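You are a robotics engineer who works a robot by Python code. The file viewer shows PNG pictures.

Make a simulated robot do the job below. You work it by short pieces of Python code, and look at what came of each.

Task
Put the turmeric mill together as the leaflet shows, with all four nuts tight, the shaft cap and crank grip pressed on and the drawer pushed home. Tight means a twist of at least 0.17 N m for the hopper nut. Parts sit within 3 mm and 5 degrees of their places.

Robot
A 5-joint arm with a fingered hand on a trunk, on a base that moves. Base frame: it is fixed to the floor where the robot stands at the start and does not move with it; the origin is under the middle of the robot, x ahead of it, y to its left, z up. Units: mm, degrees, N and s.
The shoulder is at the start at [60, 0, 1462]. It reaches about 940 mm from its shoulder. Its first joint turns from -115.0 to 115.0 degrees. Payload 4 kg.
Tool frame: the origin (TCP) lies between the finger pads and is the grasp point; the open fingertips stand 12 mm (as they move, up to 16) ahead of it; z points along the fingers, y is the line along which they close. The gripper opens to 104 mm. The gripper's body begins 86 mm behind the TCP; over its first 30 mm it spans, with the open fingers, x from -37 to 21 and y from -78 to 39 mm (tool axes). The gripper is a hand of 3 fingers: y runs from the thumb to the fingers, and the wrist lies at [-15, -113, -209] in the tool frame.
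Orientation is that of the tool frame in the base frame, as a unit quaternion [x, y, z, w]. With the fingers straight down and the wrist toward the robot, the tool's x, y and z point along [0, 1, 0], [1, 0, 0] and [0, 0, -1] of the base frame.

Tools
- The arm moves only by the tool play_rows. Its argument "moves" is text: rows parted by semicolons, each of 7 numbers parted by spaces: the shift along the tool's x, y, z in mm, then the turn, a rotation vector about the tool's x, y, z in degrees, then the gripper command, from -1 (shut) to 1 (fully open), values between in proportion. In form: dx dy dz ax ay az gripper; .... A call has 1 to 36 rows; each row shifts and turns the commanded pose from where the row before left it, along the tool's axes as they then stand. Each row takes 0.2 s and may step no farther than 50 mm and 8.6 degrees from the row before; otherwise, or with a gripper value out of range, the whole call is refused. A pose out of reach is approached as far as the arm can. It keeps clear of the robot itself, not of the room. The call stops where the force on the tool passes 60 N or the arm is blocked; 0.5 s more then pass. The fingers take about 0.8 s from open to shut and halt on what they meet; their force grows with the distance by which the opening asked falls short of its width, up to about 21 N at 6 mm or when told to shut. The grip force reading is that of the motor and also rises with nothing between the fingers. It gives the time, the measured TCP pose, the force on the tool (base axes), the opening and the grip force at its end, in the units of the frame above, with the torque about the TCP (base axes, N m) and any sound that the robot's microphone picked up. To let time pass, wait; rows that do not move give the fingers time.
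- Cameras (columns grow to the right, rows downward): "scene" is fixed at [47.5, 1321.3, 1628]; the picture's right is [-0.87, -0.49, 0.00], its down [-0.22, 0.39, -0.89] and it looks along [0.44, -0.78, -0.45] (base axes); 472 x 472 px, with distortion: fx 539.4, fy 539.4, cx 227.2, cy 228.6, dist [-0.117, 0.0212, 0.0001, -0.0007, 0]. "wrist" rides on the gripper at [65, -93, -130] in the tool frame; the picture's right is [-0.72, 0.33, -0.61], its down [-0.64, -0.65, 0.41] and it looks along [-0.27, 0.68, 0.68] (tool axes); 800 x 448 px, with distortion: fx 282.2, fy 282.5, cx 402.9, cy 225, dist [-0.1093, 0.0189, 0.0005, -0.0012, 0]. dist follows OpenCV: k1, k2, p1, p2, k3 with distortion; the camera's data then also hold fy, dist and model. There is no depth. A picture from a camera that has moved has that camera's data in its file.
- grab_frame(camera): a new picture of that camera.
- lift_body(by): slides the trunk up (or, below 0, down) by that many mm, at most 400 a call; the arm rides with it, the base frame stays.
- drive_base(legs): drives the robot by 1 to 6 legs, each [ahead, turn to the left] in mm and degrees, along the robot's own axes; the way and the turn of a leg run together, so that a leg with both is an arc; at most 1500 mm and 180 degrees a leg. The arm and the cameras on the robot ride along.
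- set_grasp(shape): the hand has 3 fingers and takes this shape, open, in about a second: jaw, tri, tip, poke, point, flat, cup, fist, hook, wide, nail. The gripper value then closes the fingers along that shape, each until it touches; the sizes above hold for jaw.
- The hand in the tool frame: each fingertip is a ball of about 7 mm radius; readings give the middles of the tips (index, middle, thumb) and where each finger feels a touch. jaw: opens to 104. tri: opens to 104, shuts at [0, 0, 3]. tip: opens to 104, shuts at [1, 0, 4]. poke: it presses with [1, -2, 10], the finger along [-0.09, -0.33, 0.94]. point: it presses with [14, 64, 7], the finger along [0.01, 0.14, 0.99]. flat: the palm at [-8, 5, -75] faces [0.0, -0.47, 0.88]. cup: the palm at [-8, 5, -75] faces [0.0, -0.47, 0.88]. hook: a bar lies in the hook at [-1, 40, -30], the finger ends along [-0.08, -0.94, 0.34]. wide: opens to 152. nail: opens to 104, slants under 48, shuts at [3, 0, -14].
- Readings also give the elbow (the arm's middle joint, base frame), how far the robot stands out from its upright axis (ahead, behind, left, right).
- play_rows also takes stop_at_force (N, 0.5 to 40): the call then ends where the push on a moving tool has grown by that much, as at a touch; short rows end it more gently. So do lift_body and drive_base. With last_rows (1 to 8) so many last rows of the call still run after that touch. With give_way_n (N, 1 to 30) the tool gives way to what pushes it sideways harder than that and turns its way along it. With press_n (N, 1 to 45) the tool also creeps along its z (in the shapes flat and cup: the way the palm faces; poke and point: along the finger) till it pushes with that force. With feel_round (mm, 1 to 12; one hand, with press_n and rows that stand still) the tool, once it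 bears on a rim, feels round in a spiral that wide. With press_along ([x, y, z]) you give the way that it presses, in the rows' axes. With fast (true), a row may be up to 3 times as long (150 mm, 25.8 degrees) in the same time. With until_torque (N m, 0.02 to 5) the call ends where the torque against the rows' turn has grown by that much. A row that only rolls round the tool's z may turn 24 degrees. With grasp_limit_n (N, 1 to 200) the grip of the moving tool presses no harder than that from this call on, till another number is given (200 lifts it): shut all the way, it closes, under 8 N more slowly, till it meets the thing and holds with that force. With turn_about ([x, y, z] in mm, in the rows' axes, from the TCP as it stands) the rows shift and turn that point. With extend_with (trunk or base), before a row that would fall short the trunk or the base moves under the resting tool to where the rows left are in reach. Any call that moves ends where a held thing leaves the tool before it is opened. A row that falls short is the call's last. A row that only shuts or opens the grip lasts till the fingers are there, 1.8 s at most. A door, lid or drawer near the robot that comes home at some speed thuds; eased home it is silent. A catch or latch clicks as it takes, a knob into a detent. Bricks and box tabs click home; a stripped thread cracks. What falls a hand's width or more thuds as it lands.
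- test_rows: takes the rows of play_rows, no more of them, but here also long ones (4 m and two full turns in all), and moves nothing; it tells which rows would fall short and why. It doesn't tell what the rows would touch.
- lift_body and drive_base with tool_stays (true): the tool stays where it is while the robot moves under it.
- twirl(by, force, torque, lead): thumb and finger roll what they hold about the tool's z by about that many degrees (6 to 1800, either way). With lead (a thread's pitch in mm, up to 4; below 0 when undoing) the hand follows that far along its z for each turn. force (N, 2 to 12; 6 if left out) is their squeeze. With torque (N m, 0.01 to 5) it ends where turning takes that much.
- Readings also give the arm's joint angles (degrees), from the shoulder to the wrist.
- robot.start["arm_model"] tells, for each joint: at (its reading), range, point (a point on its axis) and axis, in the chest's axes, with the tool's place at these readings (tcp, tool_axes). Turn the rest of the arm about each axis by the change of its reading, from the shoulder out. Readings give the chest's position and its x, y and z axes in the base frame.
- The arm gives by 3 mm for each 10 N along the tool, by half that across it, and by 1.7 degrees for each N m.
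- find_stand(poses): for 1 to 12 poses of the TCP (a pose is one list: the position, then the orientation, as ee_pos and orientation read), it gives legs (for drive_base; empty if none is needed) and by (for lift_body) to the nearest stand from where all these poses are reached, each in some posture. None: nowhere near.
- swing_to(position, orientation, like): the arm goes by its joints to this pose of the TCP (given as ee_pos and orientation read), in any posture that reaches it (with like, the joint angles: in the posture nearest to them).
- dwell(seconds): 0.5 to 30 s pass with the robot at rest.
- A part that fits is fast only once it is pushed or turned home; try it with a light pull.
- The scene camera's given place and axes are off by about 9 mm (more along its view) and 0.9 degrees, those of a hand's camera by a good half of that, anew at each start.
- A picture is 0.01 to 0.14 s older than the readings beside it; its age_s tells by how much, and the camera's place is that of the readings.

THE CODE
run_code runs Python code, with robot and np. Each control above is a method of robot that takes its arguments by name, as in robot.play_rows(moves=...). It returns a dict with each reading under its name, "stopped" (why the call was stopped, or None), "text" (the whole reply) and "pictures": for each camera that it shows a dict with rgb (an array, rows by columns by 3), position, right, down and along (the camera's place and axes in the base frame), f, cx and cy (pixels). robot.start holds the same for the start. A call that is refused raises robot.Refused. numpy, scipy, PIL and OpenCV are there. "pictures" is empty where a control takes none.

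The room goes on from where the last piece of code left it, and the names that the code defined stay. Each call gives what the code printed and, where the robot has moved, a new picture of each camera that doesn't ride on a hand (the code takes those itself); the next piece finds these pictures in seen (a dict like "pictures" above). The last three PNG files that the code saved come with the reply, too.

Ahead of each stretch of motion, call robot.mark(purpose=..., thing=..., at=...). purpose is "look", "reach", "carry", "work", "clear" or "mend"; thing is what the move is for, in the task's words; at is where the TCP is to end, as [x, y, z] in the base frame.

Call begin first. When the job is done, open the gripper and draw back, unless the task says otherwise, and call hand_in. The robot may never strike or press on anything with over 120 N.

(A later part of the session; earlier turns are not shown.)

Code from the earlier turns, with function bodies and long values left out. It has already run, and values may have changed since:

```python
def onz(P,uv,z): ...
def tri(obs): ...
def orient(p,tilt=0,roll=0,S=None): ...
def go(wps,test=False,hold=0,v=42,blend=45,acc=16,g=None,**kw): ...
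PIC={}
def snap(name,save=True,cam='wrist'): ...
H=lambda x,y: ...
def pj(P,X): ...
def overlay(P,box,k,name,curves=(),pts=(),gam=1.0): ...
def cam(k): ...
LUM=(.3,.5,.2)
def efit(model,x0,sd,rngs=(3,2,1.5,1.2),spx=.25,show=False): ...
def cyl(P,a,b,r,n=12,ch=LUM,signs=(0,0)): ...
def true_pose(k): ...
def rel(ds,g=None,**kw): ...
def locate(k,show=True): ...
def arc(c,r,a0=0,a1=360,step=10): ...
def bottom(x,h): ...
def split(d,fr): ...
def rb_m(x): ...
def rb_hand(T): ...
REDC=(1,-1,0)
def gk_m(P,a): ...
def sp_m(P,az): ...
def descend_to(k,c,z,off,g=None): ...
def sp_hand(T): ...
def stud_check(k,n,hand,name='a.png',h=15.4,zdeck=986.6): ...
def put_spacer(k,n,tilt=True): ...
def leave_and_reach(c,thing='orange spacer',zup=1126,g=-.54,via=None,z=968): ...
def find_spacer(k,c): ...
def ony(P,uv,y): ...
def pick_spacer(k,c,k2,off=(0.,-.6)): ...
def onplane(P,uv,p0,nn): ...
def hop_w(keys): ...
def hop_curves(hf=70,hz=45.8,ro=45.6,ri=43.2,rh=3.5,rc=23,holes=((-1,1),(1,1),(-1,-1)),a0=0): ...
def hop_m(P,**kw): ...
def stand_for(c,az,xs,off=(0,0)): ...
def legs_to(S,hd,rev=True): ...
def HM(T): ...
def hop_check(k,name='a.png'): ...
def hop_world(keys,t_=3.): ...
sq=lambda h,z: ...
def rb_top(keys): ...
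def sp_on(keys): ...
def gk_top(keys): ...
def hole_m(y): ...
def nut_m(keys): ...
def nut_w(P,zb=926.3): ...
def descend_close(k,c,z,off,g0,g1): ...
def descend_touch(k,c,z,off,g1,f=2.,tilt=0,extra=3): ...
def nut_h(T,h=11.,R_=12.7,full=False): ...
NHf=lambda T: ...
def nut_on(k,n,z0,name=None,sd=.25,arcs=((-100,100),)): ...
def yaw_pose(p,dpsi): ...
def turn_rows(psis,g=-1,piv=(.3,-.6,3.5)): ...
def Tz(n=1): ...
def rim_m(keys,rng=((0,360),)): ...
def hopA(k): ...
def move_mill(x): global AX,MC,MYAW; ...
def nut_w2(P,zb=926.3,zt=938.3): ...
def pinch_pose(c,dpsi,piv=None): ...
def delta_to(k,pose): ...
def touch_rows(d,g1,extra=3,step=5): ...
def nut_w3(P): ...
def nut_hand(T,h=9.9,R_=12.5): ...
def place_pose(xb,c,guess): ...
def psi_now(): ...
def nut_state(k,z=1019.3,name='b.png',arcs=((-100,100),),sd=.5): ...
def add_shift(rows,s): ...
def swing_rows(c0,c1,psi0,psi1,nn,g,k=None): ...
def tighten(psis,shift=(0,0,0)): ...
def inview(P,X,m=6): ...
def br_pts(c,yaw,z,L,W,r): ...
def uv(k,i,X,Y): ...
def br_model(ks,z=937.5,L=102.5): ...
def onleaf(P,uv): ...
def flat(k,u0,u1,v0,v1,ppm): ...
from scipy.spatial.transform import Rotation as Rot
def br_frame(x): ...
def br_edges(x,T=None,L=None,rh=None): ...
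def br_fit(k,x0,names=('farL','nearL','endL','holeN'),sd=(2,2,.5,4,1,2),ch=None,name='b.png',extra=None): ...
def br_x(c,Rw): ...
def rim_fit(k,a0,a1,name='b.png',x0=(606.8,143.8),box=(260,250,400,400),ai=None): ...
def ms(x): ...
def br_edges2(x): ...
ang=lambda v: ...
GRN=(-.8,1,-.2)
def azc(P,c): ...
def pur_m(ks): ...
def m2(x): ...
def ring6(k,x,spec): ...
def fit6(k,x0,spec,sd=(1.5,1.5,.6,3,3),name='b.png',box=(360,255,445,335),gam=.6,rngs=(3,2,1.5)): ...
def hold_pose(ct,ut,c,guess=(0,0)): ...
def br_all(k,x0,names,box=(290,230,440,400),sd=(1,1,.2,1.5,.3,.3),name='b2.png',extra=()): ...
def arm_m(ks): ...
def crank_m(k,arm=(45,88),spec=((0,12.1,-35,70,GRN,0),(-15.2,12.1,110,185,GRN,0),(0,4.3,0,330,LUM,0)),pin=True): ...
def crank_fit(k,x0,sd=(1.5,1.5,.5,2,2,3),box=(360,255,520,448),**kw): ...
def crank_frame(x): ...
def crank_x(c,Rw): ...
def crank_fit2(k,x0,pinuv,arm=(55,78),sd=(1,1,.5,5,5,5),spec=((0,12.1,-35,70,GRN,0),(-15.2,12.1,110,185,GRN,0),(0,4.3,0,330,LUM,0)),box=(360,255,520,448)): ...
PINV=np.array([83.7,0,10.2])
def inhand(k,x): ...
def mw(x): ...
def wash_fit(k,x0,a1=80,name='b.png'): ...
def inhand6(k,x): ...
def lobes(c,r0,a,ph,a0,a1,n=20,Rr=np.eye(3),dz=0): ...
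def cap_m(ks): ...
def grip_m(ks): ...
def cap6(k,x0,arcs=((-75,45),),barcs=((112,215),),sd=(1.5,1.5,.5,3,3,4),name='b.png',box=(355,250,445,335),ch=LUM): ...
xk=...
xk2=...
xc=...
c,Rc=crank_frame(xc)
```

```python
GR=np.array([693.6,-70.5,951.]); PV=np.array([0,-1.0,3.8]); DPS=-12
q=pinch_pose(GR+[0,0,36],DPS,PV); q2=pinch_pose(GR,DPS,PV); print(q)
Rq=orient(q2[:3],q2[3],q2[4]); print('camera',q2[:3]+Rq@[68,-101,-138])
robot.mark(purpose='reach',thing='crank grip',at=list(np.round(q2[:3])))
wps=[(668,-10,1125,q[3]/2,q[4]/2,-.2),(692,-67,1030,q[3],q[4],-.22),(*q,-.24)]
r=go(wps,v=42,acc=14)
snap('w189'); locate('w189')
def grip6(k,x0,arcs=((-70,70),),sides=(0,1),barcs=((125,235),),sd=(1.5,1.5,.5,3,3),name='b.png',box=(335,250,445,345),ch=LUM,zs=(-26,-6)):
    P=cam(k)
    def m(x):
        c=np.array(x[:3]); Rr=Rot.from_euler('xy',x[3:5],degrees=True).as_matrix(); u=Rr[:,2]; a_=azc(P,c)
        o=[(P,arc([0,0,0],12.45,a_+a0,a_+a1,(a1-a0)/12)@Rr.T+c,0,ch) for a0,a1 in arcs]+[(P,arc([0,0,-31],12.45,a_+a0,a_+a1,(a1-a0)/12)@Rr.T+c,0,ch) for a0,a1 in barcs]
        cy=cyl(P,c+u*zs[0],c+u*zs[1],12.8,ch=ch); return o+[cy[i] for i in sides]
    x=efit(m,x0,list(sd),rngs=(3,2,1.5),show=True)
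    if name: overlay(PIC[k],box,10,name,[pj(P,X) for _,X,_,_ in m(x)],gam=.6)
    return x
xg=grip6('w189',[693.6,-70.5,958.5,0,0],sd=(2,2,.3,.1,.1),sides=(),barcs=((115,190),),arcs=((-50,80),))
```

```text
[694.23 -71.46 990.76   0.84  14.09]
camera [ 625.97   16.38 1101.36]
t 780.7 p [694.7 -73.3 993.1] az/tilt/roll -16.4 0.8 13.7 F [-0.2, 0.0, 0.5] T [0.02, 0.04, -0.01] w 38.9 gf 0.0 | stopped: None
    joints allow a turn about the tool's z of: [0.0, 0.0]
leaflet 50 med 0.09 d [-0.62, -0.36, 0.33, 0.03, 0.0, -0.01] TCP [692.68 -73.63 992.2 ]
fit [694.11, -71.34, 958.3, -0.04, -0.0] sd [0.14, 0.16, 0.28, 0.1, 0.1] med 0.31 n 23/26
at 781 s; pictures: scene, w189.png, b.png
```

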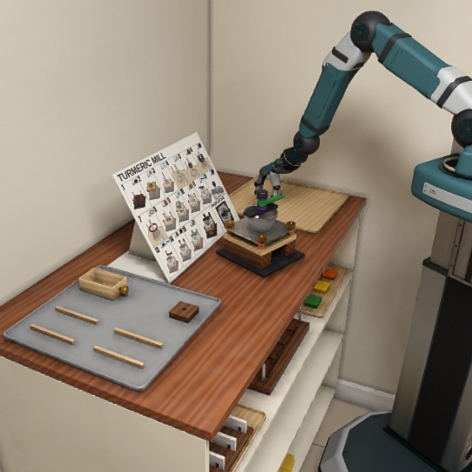

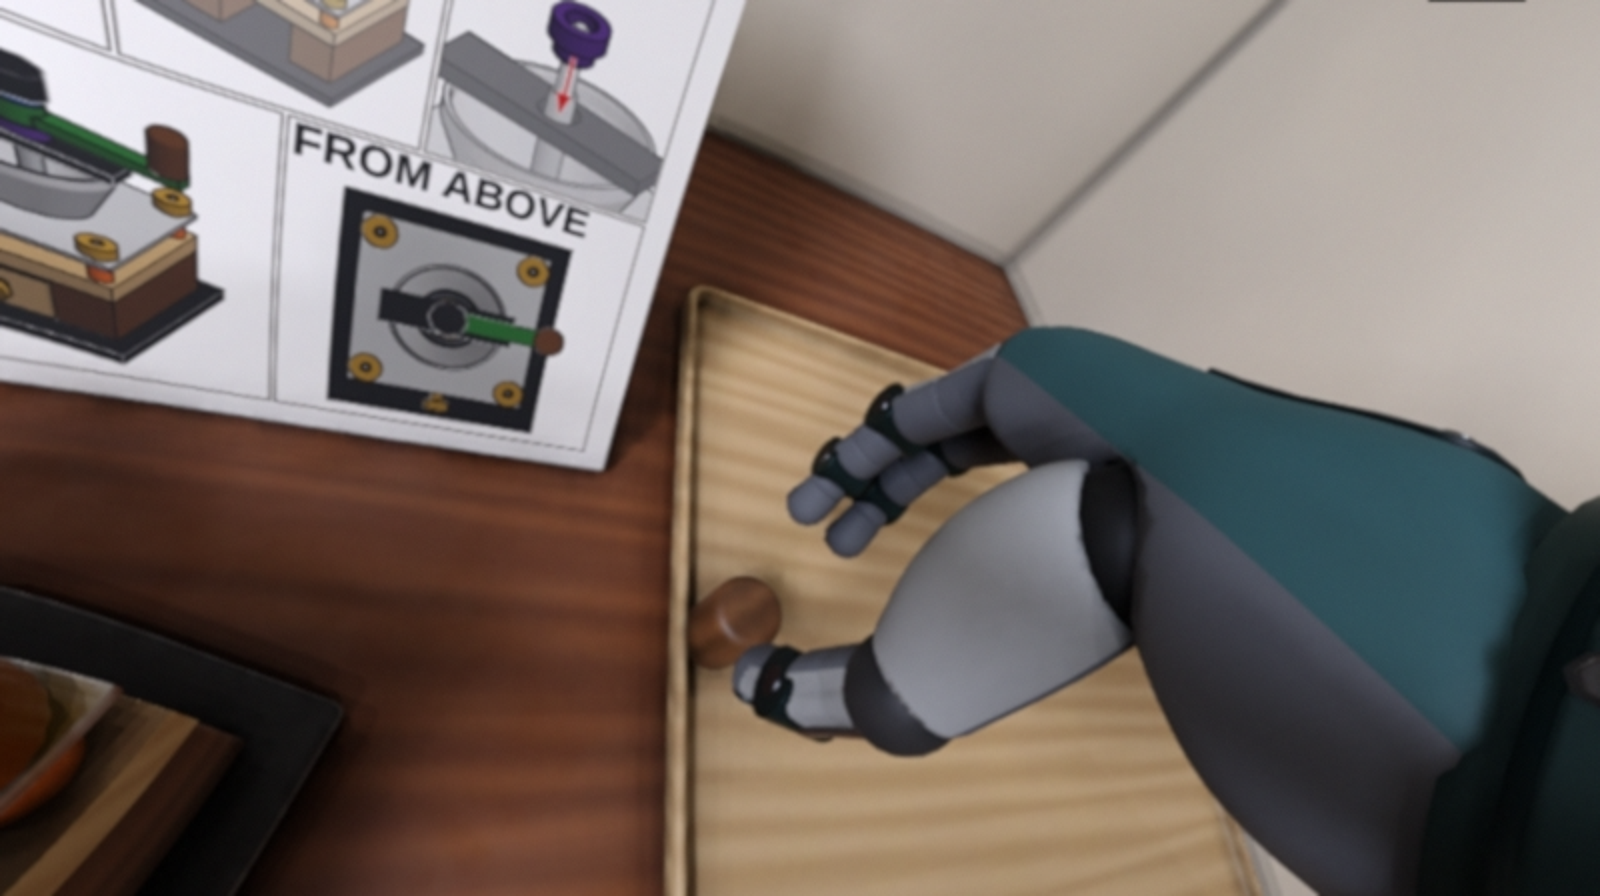

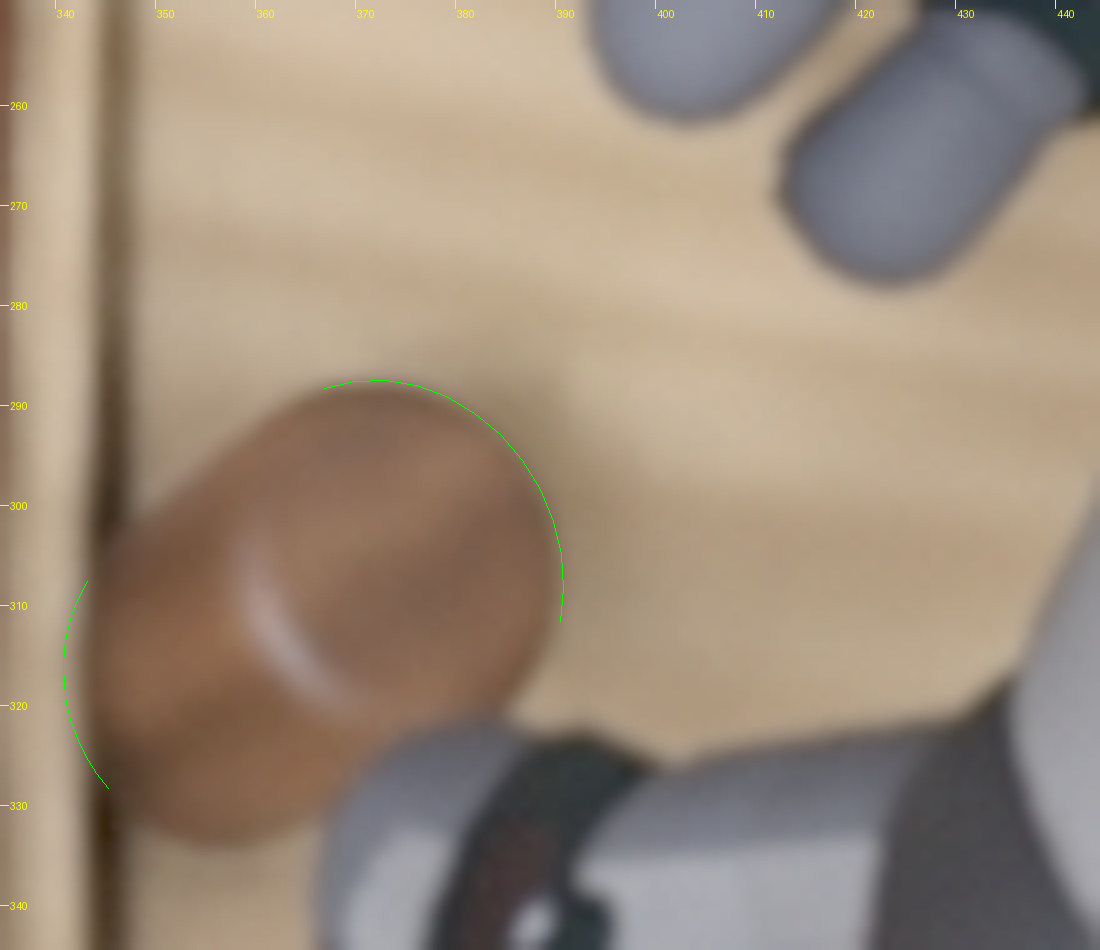

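```python
GR=np.array([693.9,-71.1,951.])
tp=pinch_pose(GR,DPS,PV); d=delta_to('w189',tp); print(d)
rows=[(d[0]*.6,d[1]*.6,d[2]*.3,d[3],d[4],-.26),(d[0]*.4,d[1]*.4,d[2]*.35,0,0,-.28),(0,0,d[2]*.22,0,0,-.28),(0,0,d[2]*.13,0,0,-.28)]
r=rel(rows,stop_at_force=3)
snap('w190',save=False); locate('w190'); p,R=true_pose('w190'); print(p,tp)
xg=grip6('w190',[693.9,-71.1,958.5,0,0],sd=(2,2,.3,.1,.1),sides=(0,1),barcs=(),arcs=((-80,80),),zs=(-16,-4))
e=R.T@(np.array([xg[0],xg[1],xg[2]-7.5])-p)-PV; print('tool err',e)
```

```text
[  1.85   1.56 -37.45   0.1    0.26]
t 782.6 p [694.1 -71.8 955.8] az/tilt/roll -16.2 1.1 14.3 F [0.2, 0.2, -0.5] T [0.0, -0.02, -0.01] w 37.3 gf 0.0 | stopped: None
    joints allow a turn about the tool's z of: [0.0, 0.0]
leaflet 29 med 0.11 d [-0.26, -0.42, -0.07, 0.05, 0.01, -0.02] TCP [694.66 -71.81 954.92]
[694.66 -71.81 954.92] [694.53 -72.06 954.76   0.84  14.09]
fit [694.44, -71.05, 957.86, -0.0, -0.0] sd [0.13, 0.18, 0.24, 0.1, 0.1] med 0.13 n 35/37
tool err [-0.13  0.44  0.79]
at 783 s; pictures: scene, b.png
```

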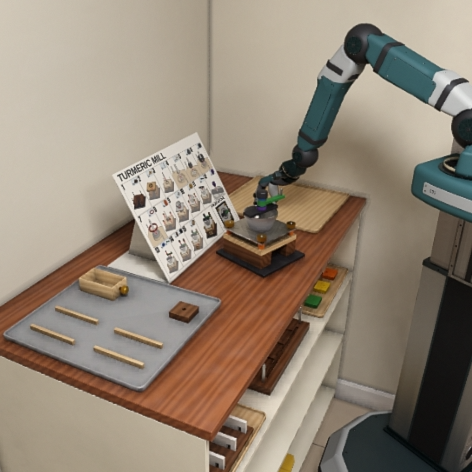

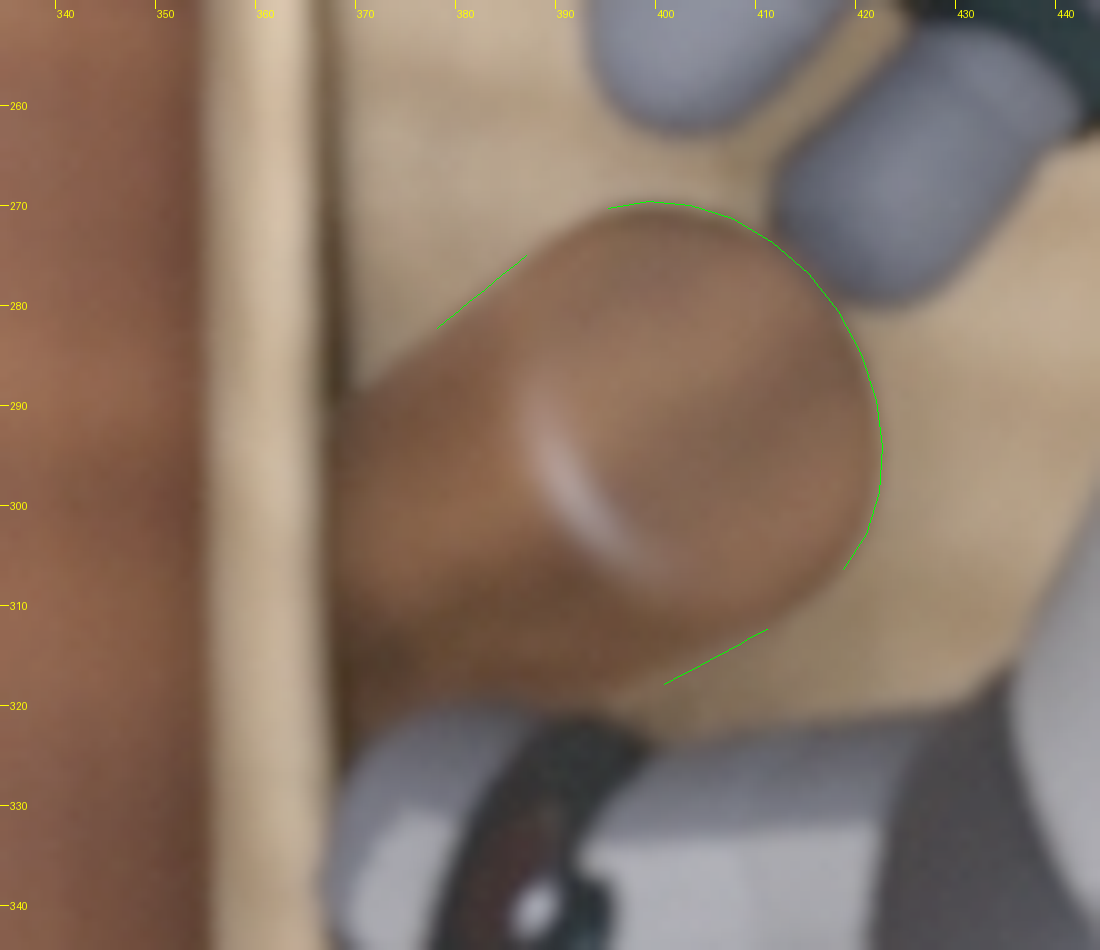

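```python
r=rel([(.3,-.2,-.5,0,0,-.42),(0,0,0,0,0,-1),(0,0,0,0,0,-1)],grasp_limit_n=9); print(r['fingertips'])
snap('w191',save=False); locate('w191')
xg=grip6('w191',[694.4,-71.05,957.9,0,0],sd=(1.5,1.5,.2,1,1),sides=(0,),barcs=(),arcs=((-50,80),),zs=(-16,-6),name='b2.png')
ct,ut=inhand6('w191',xg); print(ct,ut)
PIN=np.array([586.1,60.5])
q=hold_pose(ct,ut,np.array([*PIN,1134.]),(1,14)); print(q)
robot.mark(purpose='carry',thing='crank grip',at=[586,61,1107])
r=go([(694,-71,1000,q[3],q[4],-1),(680,-55,1100,q[3],q[4],-1),(612,30,1143,q[3],q[4],-1),(*q,-1)],v=40,acc=12,blend=30)
print(r['fingertips'])
snap('w192'); locate('w192')
p,R=true_pose('w192'); u_=R@ut; print(p+R@ct)
xg=grip6('w192',[*(p+R@ct),-np.degrees(u_[1]),np.degrees(u_[0])],sd=(1,1,.3,2,2),sides=(0,),barcs=((115,200),),arcs=((-50,80),),zs=(-26,-6),ch=REDC)
```

```text
t 784.5 p [694.  -71.8 955.4] az/tilt/roll -16.2 1.1 14.3 F [-0.8, -0.4, 1.1] T [0.0, 0.0, 0.01] w 19.5 gf 6.4 | stopped: None
    mean force: [0.21, -0.05, 0.72]
    touch: [[5.2, 12.7, 4.4], [-6.1, 11.5, 3.7], [0.6, -10.5, 2.8]]
    joints allow a turn about the tool's z of: [0.0, 0.0]
[[9.3, 16.8, 4.1], [-9.3, 16.7, 3.7], [0.3, -17.7, 2.5]]
leaflet 28 med 0.09 d [-0.18, -0.35, -0.25, 0.03, 0.01, -0.03] TCP [694.66 -71.81 954.39]
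fit [695.11, -71.73, 958.02, -0.25, 0.7] sd [0.18, 0.24, 0.2, 0.97, 0.89] med 0.22 n 21/25
[ 0.82  0.38 -3.55] [ 0.16  0.01 -0.99]
[ 585.72   60.36 1130.36    1.7    15.09]
t 787.3 p [ 587.5   59.8 1128.1] az/tilt/roll -4.1 1.3 15.0 F [0.5, -0.2, -1.1] T [0.02, 0.03, -0.01] w 19.1 gf 9.2 | stopped: None
    touch: [[6.4, 11.5, 2.8], [-6.3, 12.5, 4.1], [1.0, -11.0, 2.3]]
    joints allow a turn about the tool's z of: [0.0, 0.0]
[[9.5, 16.6, 3.9], [-9.1, 16.0, 3.6], [0.3, -17.7, 2.5]]
leaflet 382 med 0.03 d [-0.86, -0.04, 1.27, 0.07, -0.01, -0.1] TCP [ 586.9    60.1  1129.06]
[ 587.3    60.22 1132.69]
fit [587.09, 60.66, 1132.67, 2.68, -0.0] sd [0.26, 0.28, 0.28, 0.65, 0.62] med 0.20 n 31/38
at 787 s; pictures: scene, b2.png, w192.png, b.png
```

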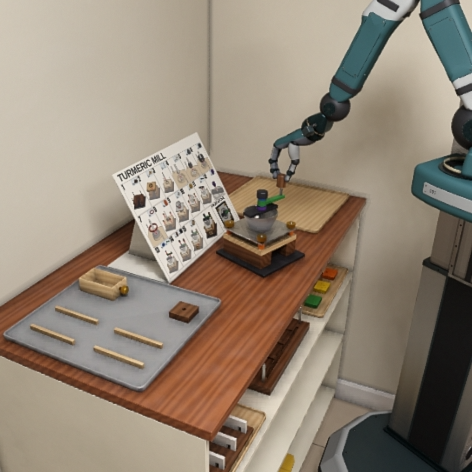

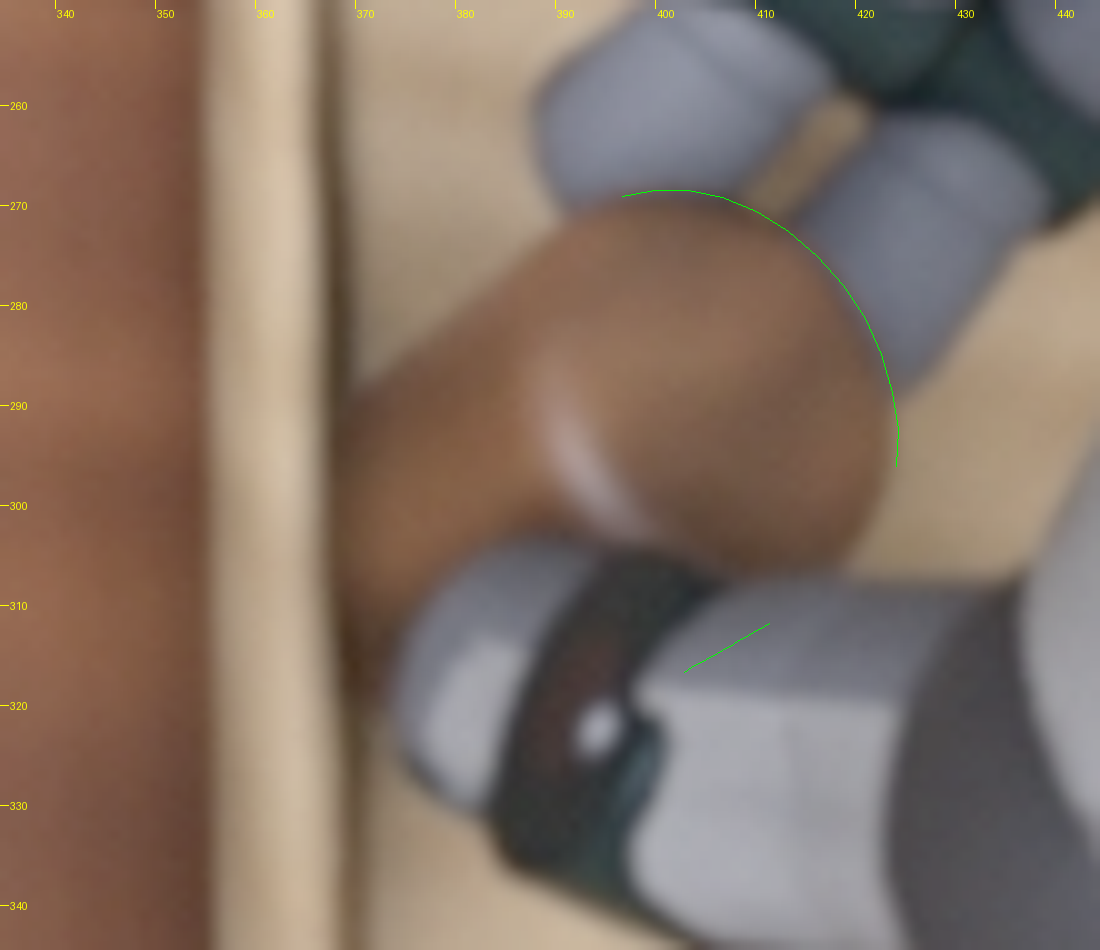

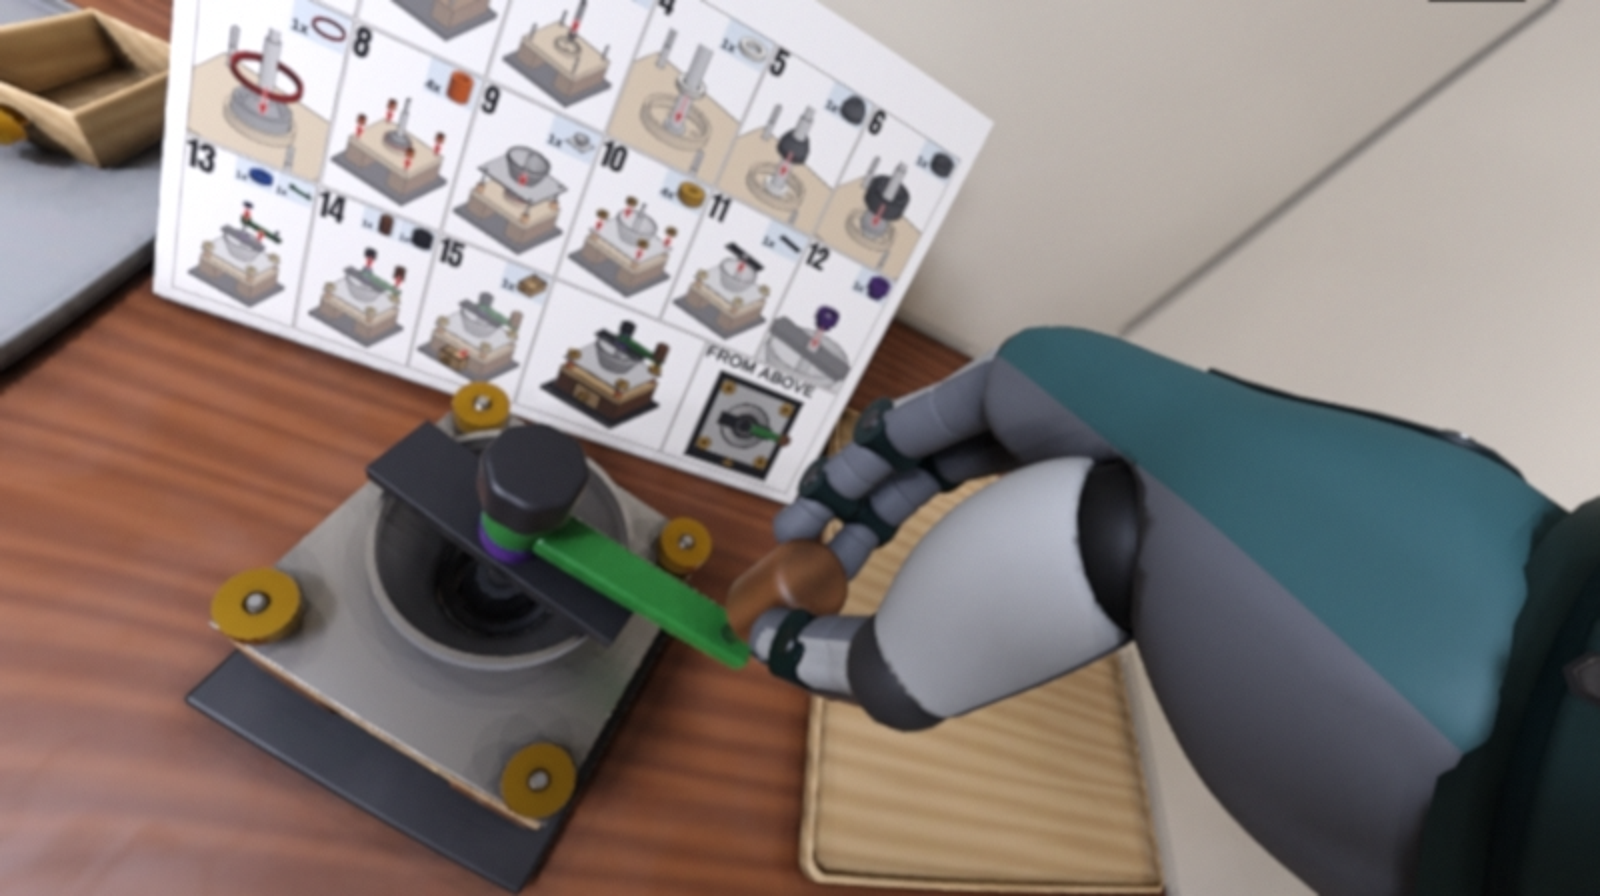

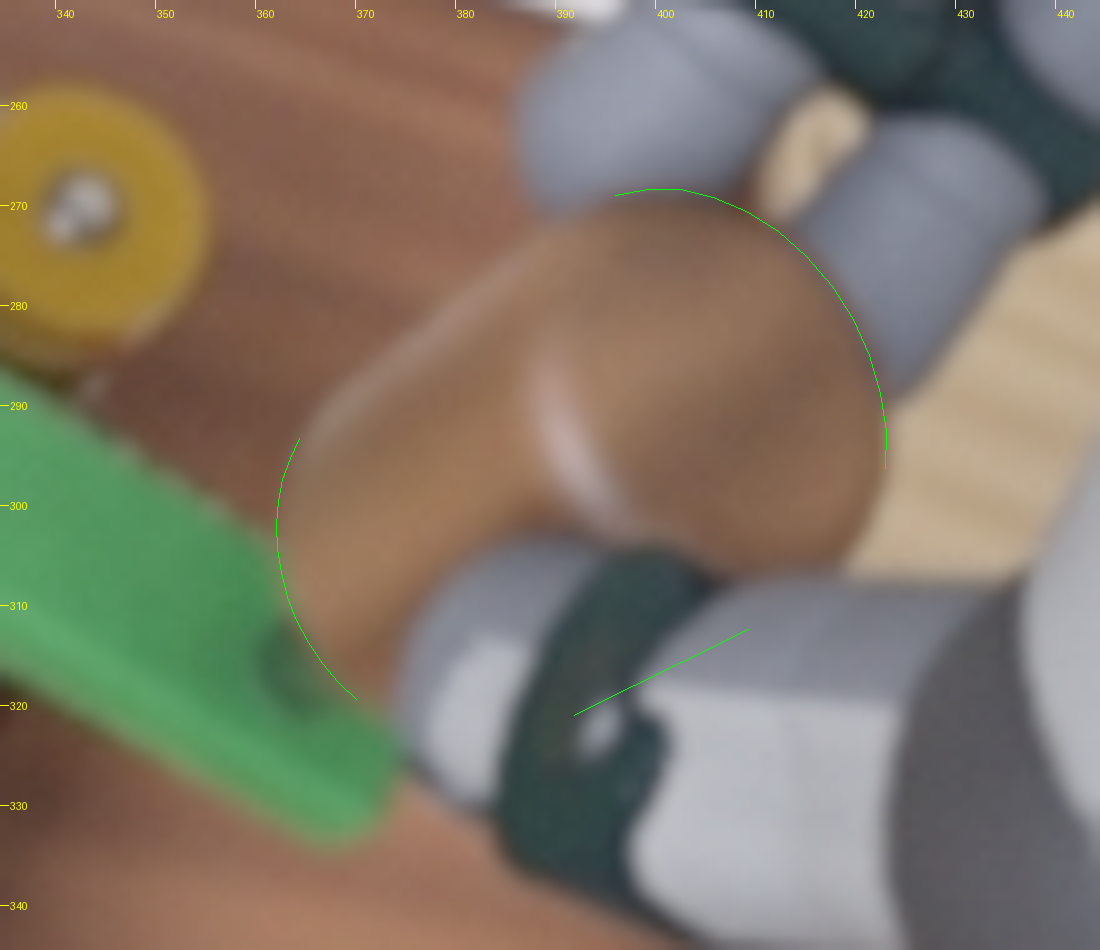

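```python
def grip7(k,x0,sd=(1,1,.3,2,2),name='b.png',box=(335,250,445,345),b=(112,200),zs=(-26,-7)):
    P=cam(k)
    def m(x):
        c=np.array(x[:3]); Rr=Rot.from_euler('xy',x[3:5],degrees=True).as_matrix(); u=Rr[:,2]; a_=azc(P,c)
        o=[(P,arc([0,0,0],12.45,a_-50,a_+80,10)@Rr.T+c,0,LUM)]
        if b: o.append((P,arc([0,0,-30.4],12.5,a_+b[0],a_+b[1],7)@Rr.T+c,0,(1,-.6,0)))
        return o+[cyl(P,c+u*zs[0],c+u*zs[1],12.8,ch=LUM)[1]]
    x=efit(m,x0,list(sd),rngs=(2.5,2,1.5),show=True)
    if name: overlay(PIC[k],box,10,name,[pj(P,X) for _,X,_,_ in m(x)],gam=.6)
    u=Rot.from_euler('xy',x[3:5],degrees=True).as_matrix()[:,2]; print('bottom',x[:3]-31.4*u)
    return x
xg0=grip7('w191',[695,-71.7,958,0,0],b=None,zs=(-20,-7),name=None); ct,ut=inhand6('w191',xg0); p,R=true_pose('w192'); u_=R@ut; print('rigid',p+R@ct, p+R@ct-31.4*u_)
xg=grip7('w192',[*(p+R@ct),-np.degrees(u_[1]),np.degrees(u_[0])],name='b2.png')
P=cam('w192')
m0=crank_m('w192',arm=(20,70),spec=((-15.2,12.1,140,215,GRN,0),))
def m(x):
    c,Rr=crank_frame(x); F=lambda X:np.array(X)@Rr.T+c; a_=azc(P,PIN)-x[5]
    return m0(x)+[(P,F(arc([83.7,0,-8.3],4,a_+120,a_+240,12)),0,LUM)]
xc=efit(m,[605.9,141.8,1086.6,1.8,0,256.3],[.5,.5,.4,.6,.8,1],rngs=(3,2,1.5),show=True); c,Rc=crank_frame(xc); print('pin top',c+Rc@PINV)
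overlay(PIC['w192'],(230,240,400,350),8,'b.png',[pj(P,X) for _,X,_,_ in m(xc)],gam=.7)
print(tri([(cam('w188'),(385.7,394.5)),(cam('w183'),H(893,804))]), onz(cam('w188'),(385.7,394.5),1094.3))
```

```text
fit [695.25, -71.78, 957.93, 0.02, 0.29] sd [0.22, 0.3, 0.29, 1.34, 1.05] med 0.12 n 24/26
bottom [695.09 -71.77 926.54]
rigid [ 587.45   60.21 1132.61] [ 587.45   60.47 1101.21]
fit [587.79, 60.28, 1132.95, 4.33, 2.54] sd [0.26, 0.23, 0.27, 0.49, 0.53] med 0.12 n 37/39
bottom [ 586.4    62.65 1101.67]
fit [605.94, 142.06, 1086.49, 1.96, 1.35, 256.55] sd [0.19, 0.18, 0.33, 0.44, 0.63, 0.21] med 0.17 n 51/52
pin top [ 586.66   60.35 1094.36]
(array([ 589.66,   54.12, 1083.72]), [0.1, 0.1]) [ 586.68   60.62 1094.3 ]
at 787 s; pictures: b2.png, b.png
```

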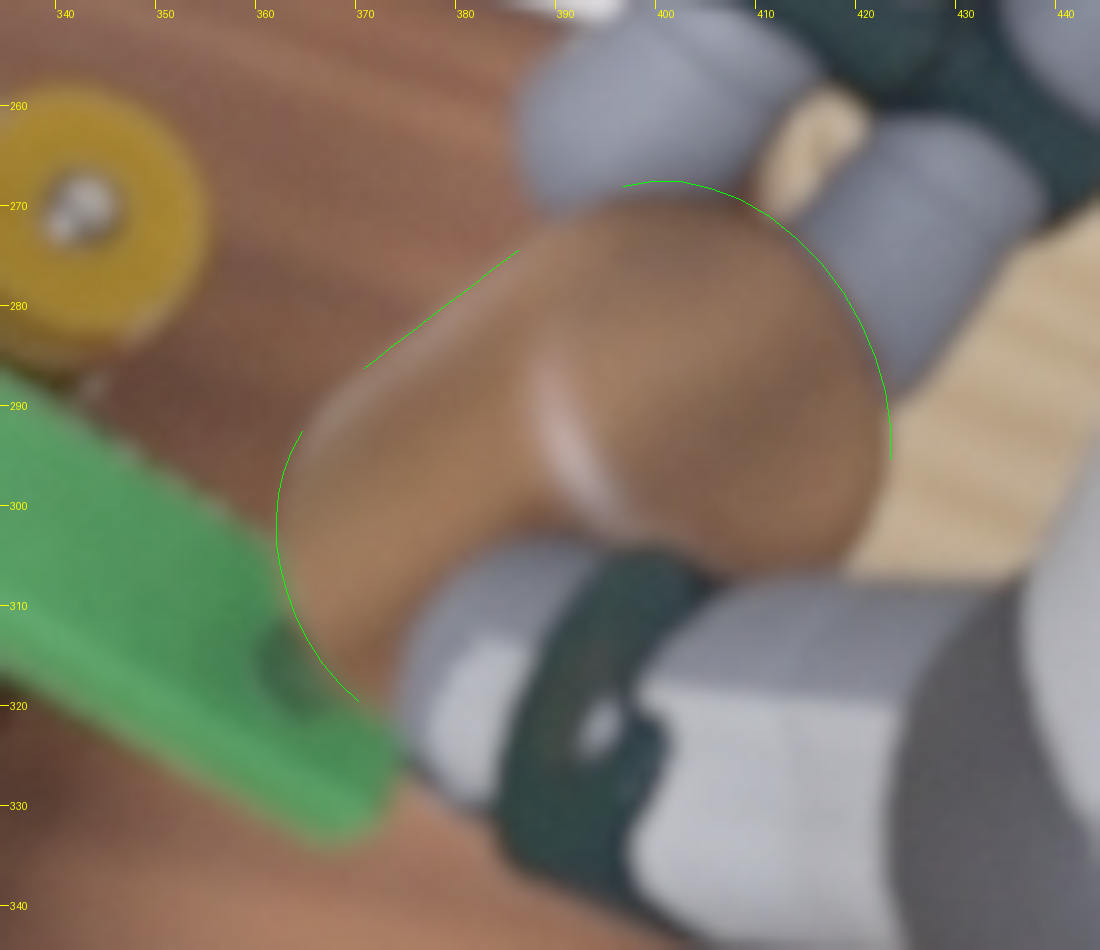

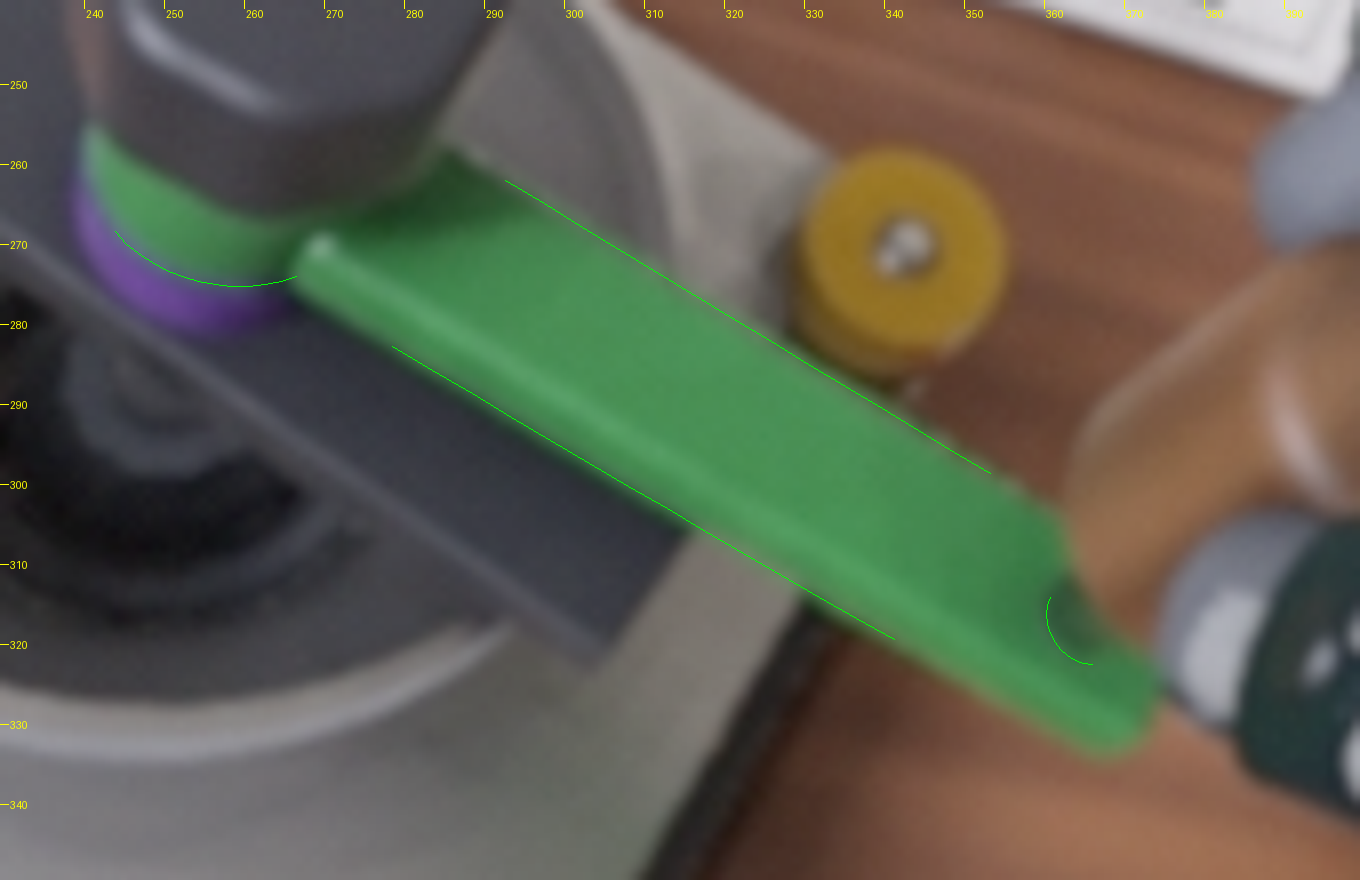

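```python
xg=np.array([587.6,60.4,1132.8,3,1.4]); ct,ut=inhand6('w192',xg)
robot.mark(purpose='work',thing='crank grip',at=[586,59,1104])
r=rel([(-.1,-.9,-2,0,0),(-.05,-.7,-2,0,0)]+[(0,0,-1,0,0)]*6+[(0,0.05,-1.6,0,0)]*10,stop_at_force=3)
snap('w193',save=False); locate('w193')
p,R=true_pose('w193'); u_=R@ut; print('rigid',p+R@ct, p+R@ct-31.4*u_)
xg=grip7('w193',[*(p+R@ct),-np.degrees(u_[1]),np.degrees(u_[0])])
```

```text
t 791.2 p [ 588.4   58.8 1104.5] az/tilt/roll -4.2 1.4 15.1 F [0.1, -1.5, 2.0] T [-0.01, 0.0, 0.0] w 19.4 gf 8.7 | stopped: None
    touch: [[6.1, 12.5, 2.3], [-6.0, 11.6, 4.2], [0.5, -10.6, 2.2]]
    joints allow a turn about the tool's z of: [0.0, 0.0]
leaflet 337 med 0.03 d [-1.17, 0.08, 0.22, 0.03, -0.0, 0.01] TCP [ 586.96   59.21 1103.71]
rigid [ 587.66   59.51 1107.46] [ 586.92   61.18 1076.11]
fit [587.75, 59.08, 1107.76, 5.03, 2.14] sd [0.27, 0.23, 0.27, 0.48, 0.63] med 0.16 n 37/39
bottom [ 586.58   61.83 1076.5 ]
at 791 s; pictures: scene, b.png
```

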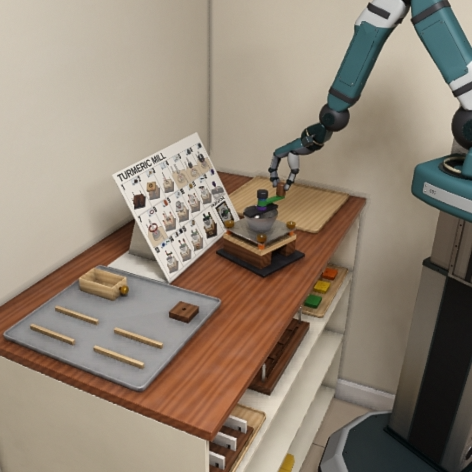

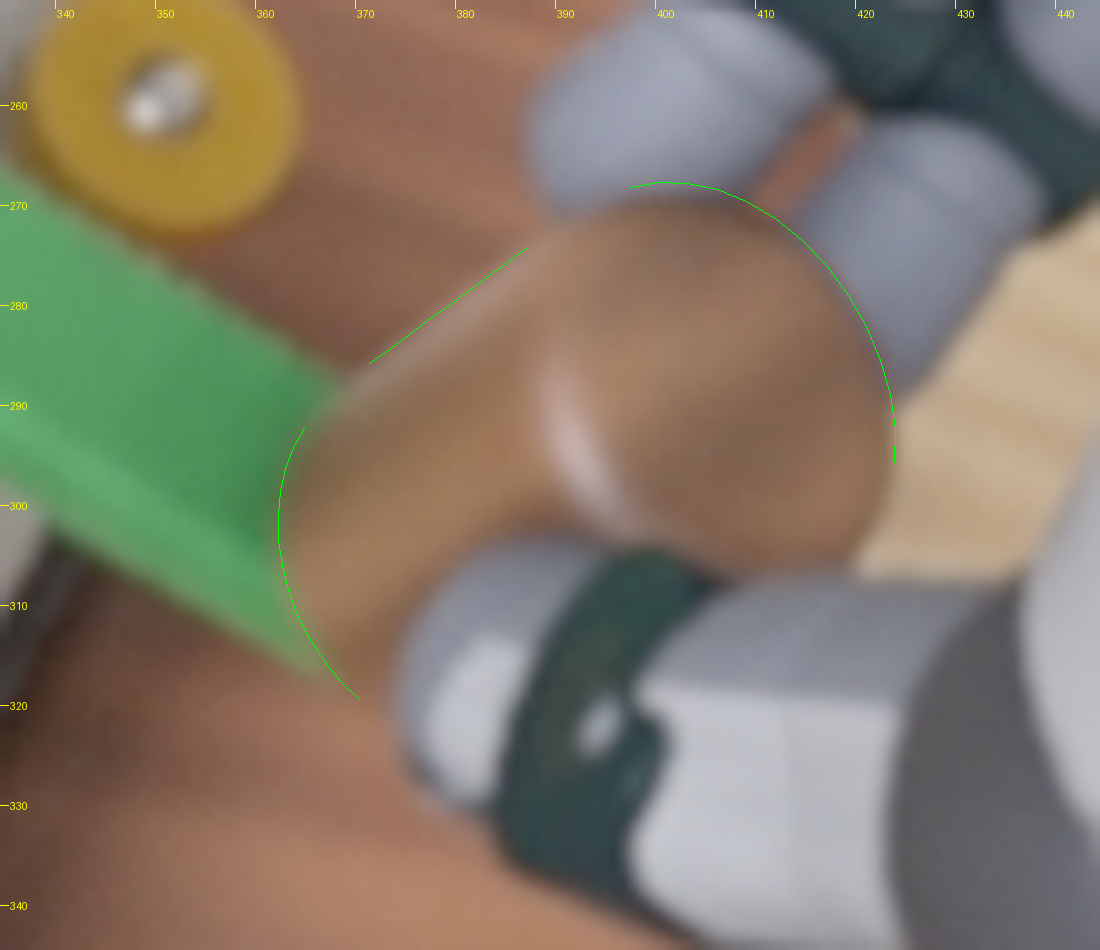

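```python
r=rel([(-1.5,.5,0,0,0),(-1.6,.6,0,0,0),(-.9,.4,-.5,0,0)]+[(0,0,-1,0,0)]*8,stop_at_force=13,grasp_limit_n=15); print(r['fingertips'])
snap('w194'); locate('w194')
p,R=true_pose('w194'); u_=R@ut; print('rigid',p+R@ct, p+R@ct-31.4*u_)
xg=grip7('w194',[*(p+R@ct),-np.degrees(u_[1]),np.degrees(u_[0])],sd=(1,1,2,2,2))
```

```text
t 793.8 p [ 584.5   59.3 1097.2] az/tilt/roll -4.1 1.5 15.4 F [-2.1, -5.1, 8.7] T [-0.03, -0.01, -0.01] w 19.3 gf 14.9 | stopped: None
    touch: [[5.8, 11.8, 2.8], [-7.6, 12.9, 4.8], [0.0, -10.5, 3.2]]
    joints allow a turn about the tool's z of: [0.0, 0.0]
    heard: snap
[[8.8, 16.5, 3.4], [-8.3, 16.3, 3.2], [-0.5, -15.8, 3.5]]
leaflet 330 med 0.04 d [-0.69, 0.12, 1.28, 0.06, -0.02, 0.02] TCP [ 583.13   59.79 1098.74]
rigid [ 583.81   60.08 1102.49] [ 583.23   61.8  1071.14]
fit [582.16, 59.91, 1105.84, 6.5, -0.41] sd [0.5, 0.45, 0.6, 0.72, 0.7] med 0.20 n 39/39
bottom [ 582.38   63.46 1074.65]
at 794 s; pictures: scene, w194.png, b.png
```

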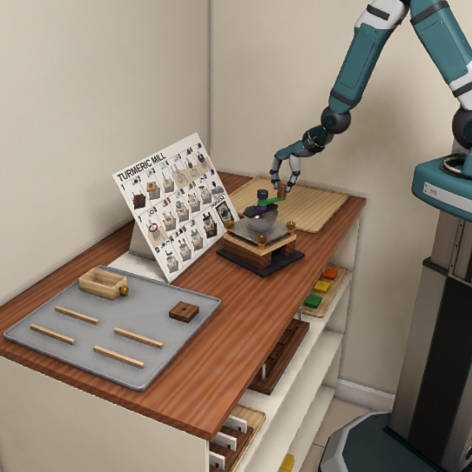

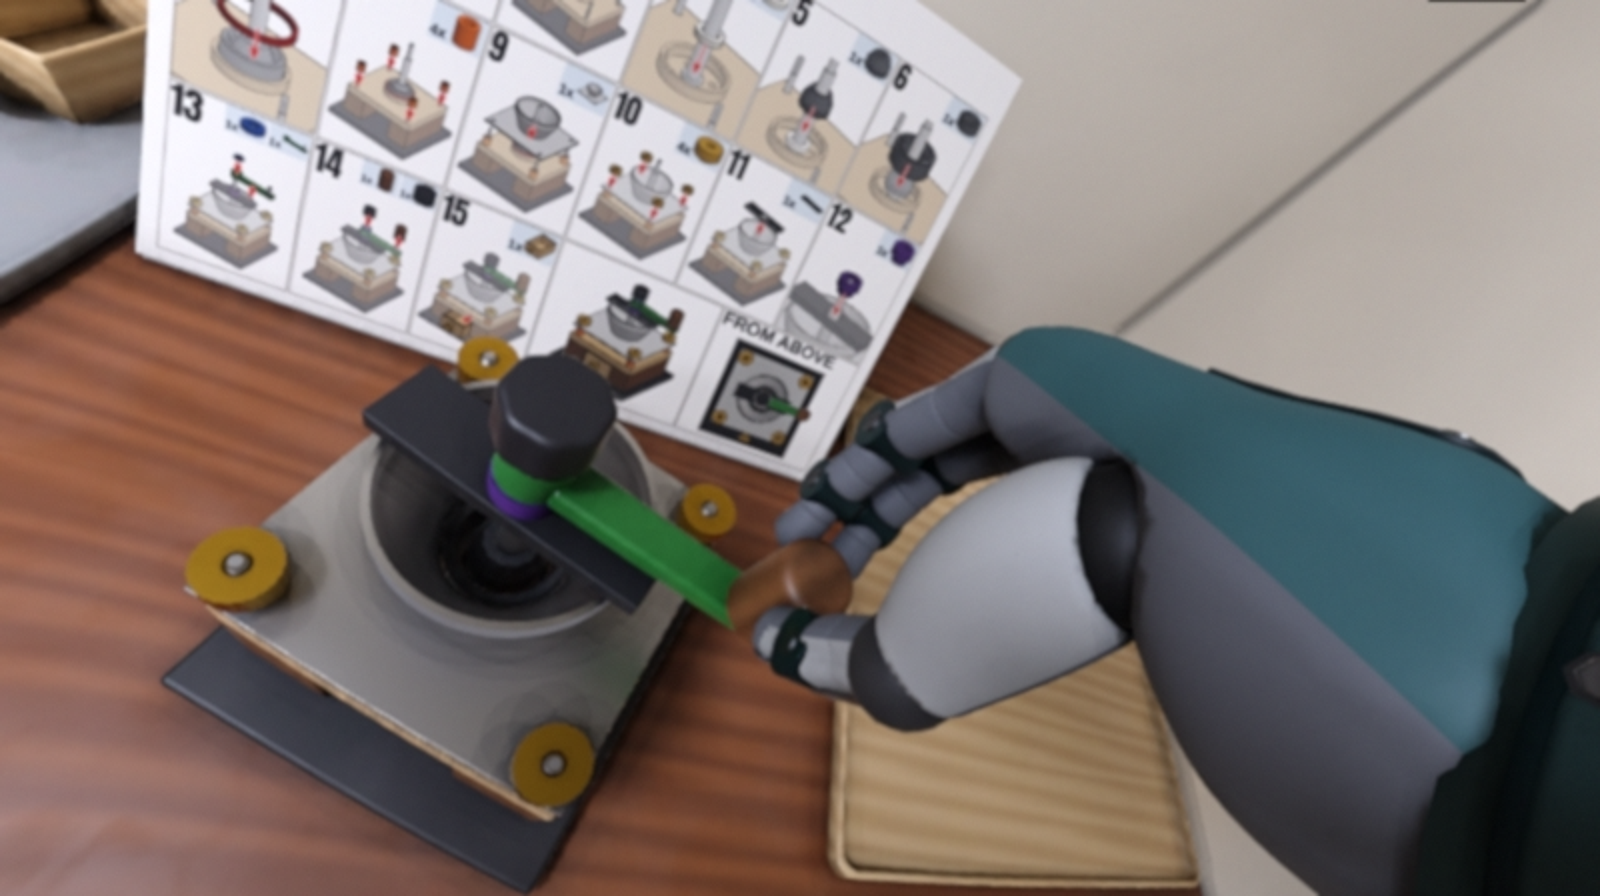

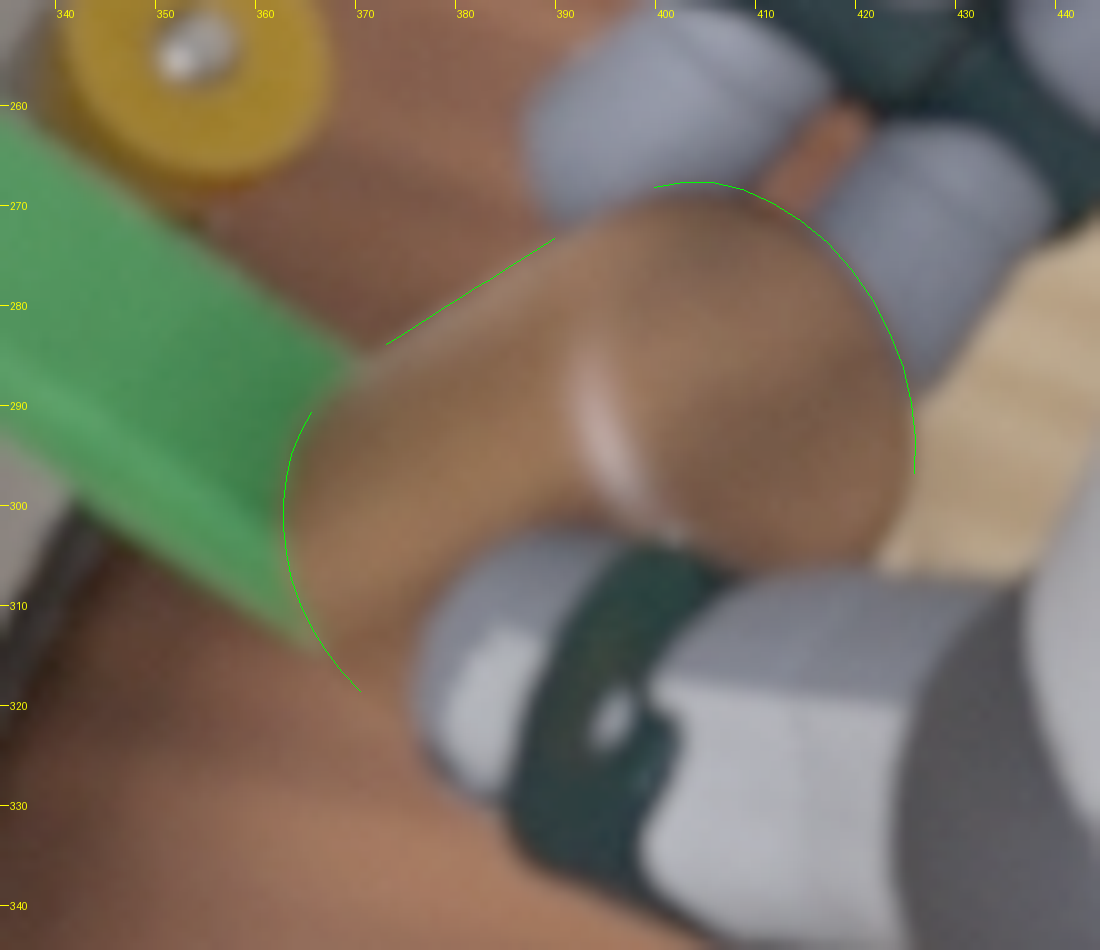

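```python
r=rel([(0,0,2.5,0,0),(0,0,3,0,0),(0,0,2.5,0,0)]+[(0,0,0)],grasp_limit_n=9)
r=rel([(0,0,1.2,0,0)]*7+[(0,0,0)]*3,stop_at_force=2.5)
snap('w195',save=False); locate('w195')
p,R=true_pose('w195'); print(p)
xg=grip7('w195',[*(p+R@ct),0,0],sd=(1,1,2,3,3),name='b2.png')
xc=crank_fit2('w195',[605.9,142.5,1086.6,-1,0,253.7],None,sd=(.7,.7,.4,3,1,1),arm=(20,62),spec=((-15.2,12.1,140,215,GRN,0),),box=(230,220,430,340))
c,Rc=crank_frame(xc); print('pin base',c+Rc@[83.7,0,-8.3])
```

```text
t 795.0 p [ 582.    61.2 1102.3] az/tilt/roll -4.2 1.4 15.1 F [-1.0, -1.6, 0.5] T [-0.01, 0.03, -0.01] w 18.8 gf 9.1 | stopped: None
    touch: [[6.5, 11.8, 3.5], [-7.5, 12.4, 4.2], [0.7, -10.6, 3.0]]
    joints allow a turn about the tool's z of: [0.0, 0.0]
t 797.2 p [ 583.8   60.4 1110.8] az/tilt/roll -4.2 1.4 15.1 F [0.7, 1.7, -1.6] T [-0.05, 0.02, 0.01] w 19.0 gf 9.2 | stopped: None
    mean force: [0.23, 1.14, -1.67]
    touch: [[6.8, 12.1, 2.4], [-6.7, 12.5, 5.2], [0.7, -11.6, 2.0]]
    joints allow a turn about the tool's z of: [0.0, 0.0]
leaflet 348 med 0.04 d [-0.4, -0.31, 0.56, 0.02, 0.01, 0.07] TCP [ 583.32   60.99 1110.52]
[ 583.32   60.99 1110.52]
fit [583.07, 62.28, 1115.9, 0.45, 0.99] sd [0.53, 0.42, 0.64, 0.56, 0.7] med 0.14 n 37/39
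bottom [ 582.53   62.53 1084.51]
fit [606.13, 141.67, 1086.72, -3.86, -0.47, 253.5] sd [0.23, 0.23, 0.37, 0.94, 0.94, 0.44] med 0.12 n 39/41
pin base [ 582.38   61.04 1083.65]
at 797 s; pictures: scene, b2.png, b.png
```

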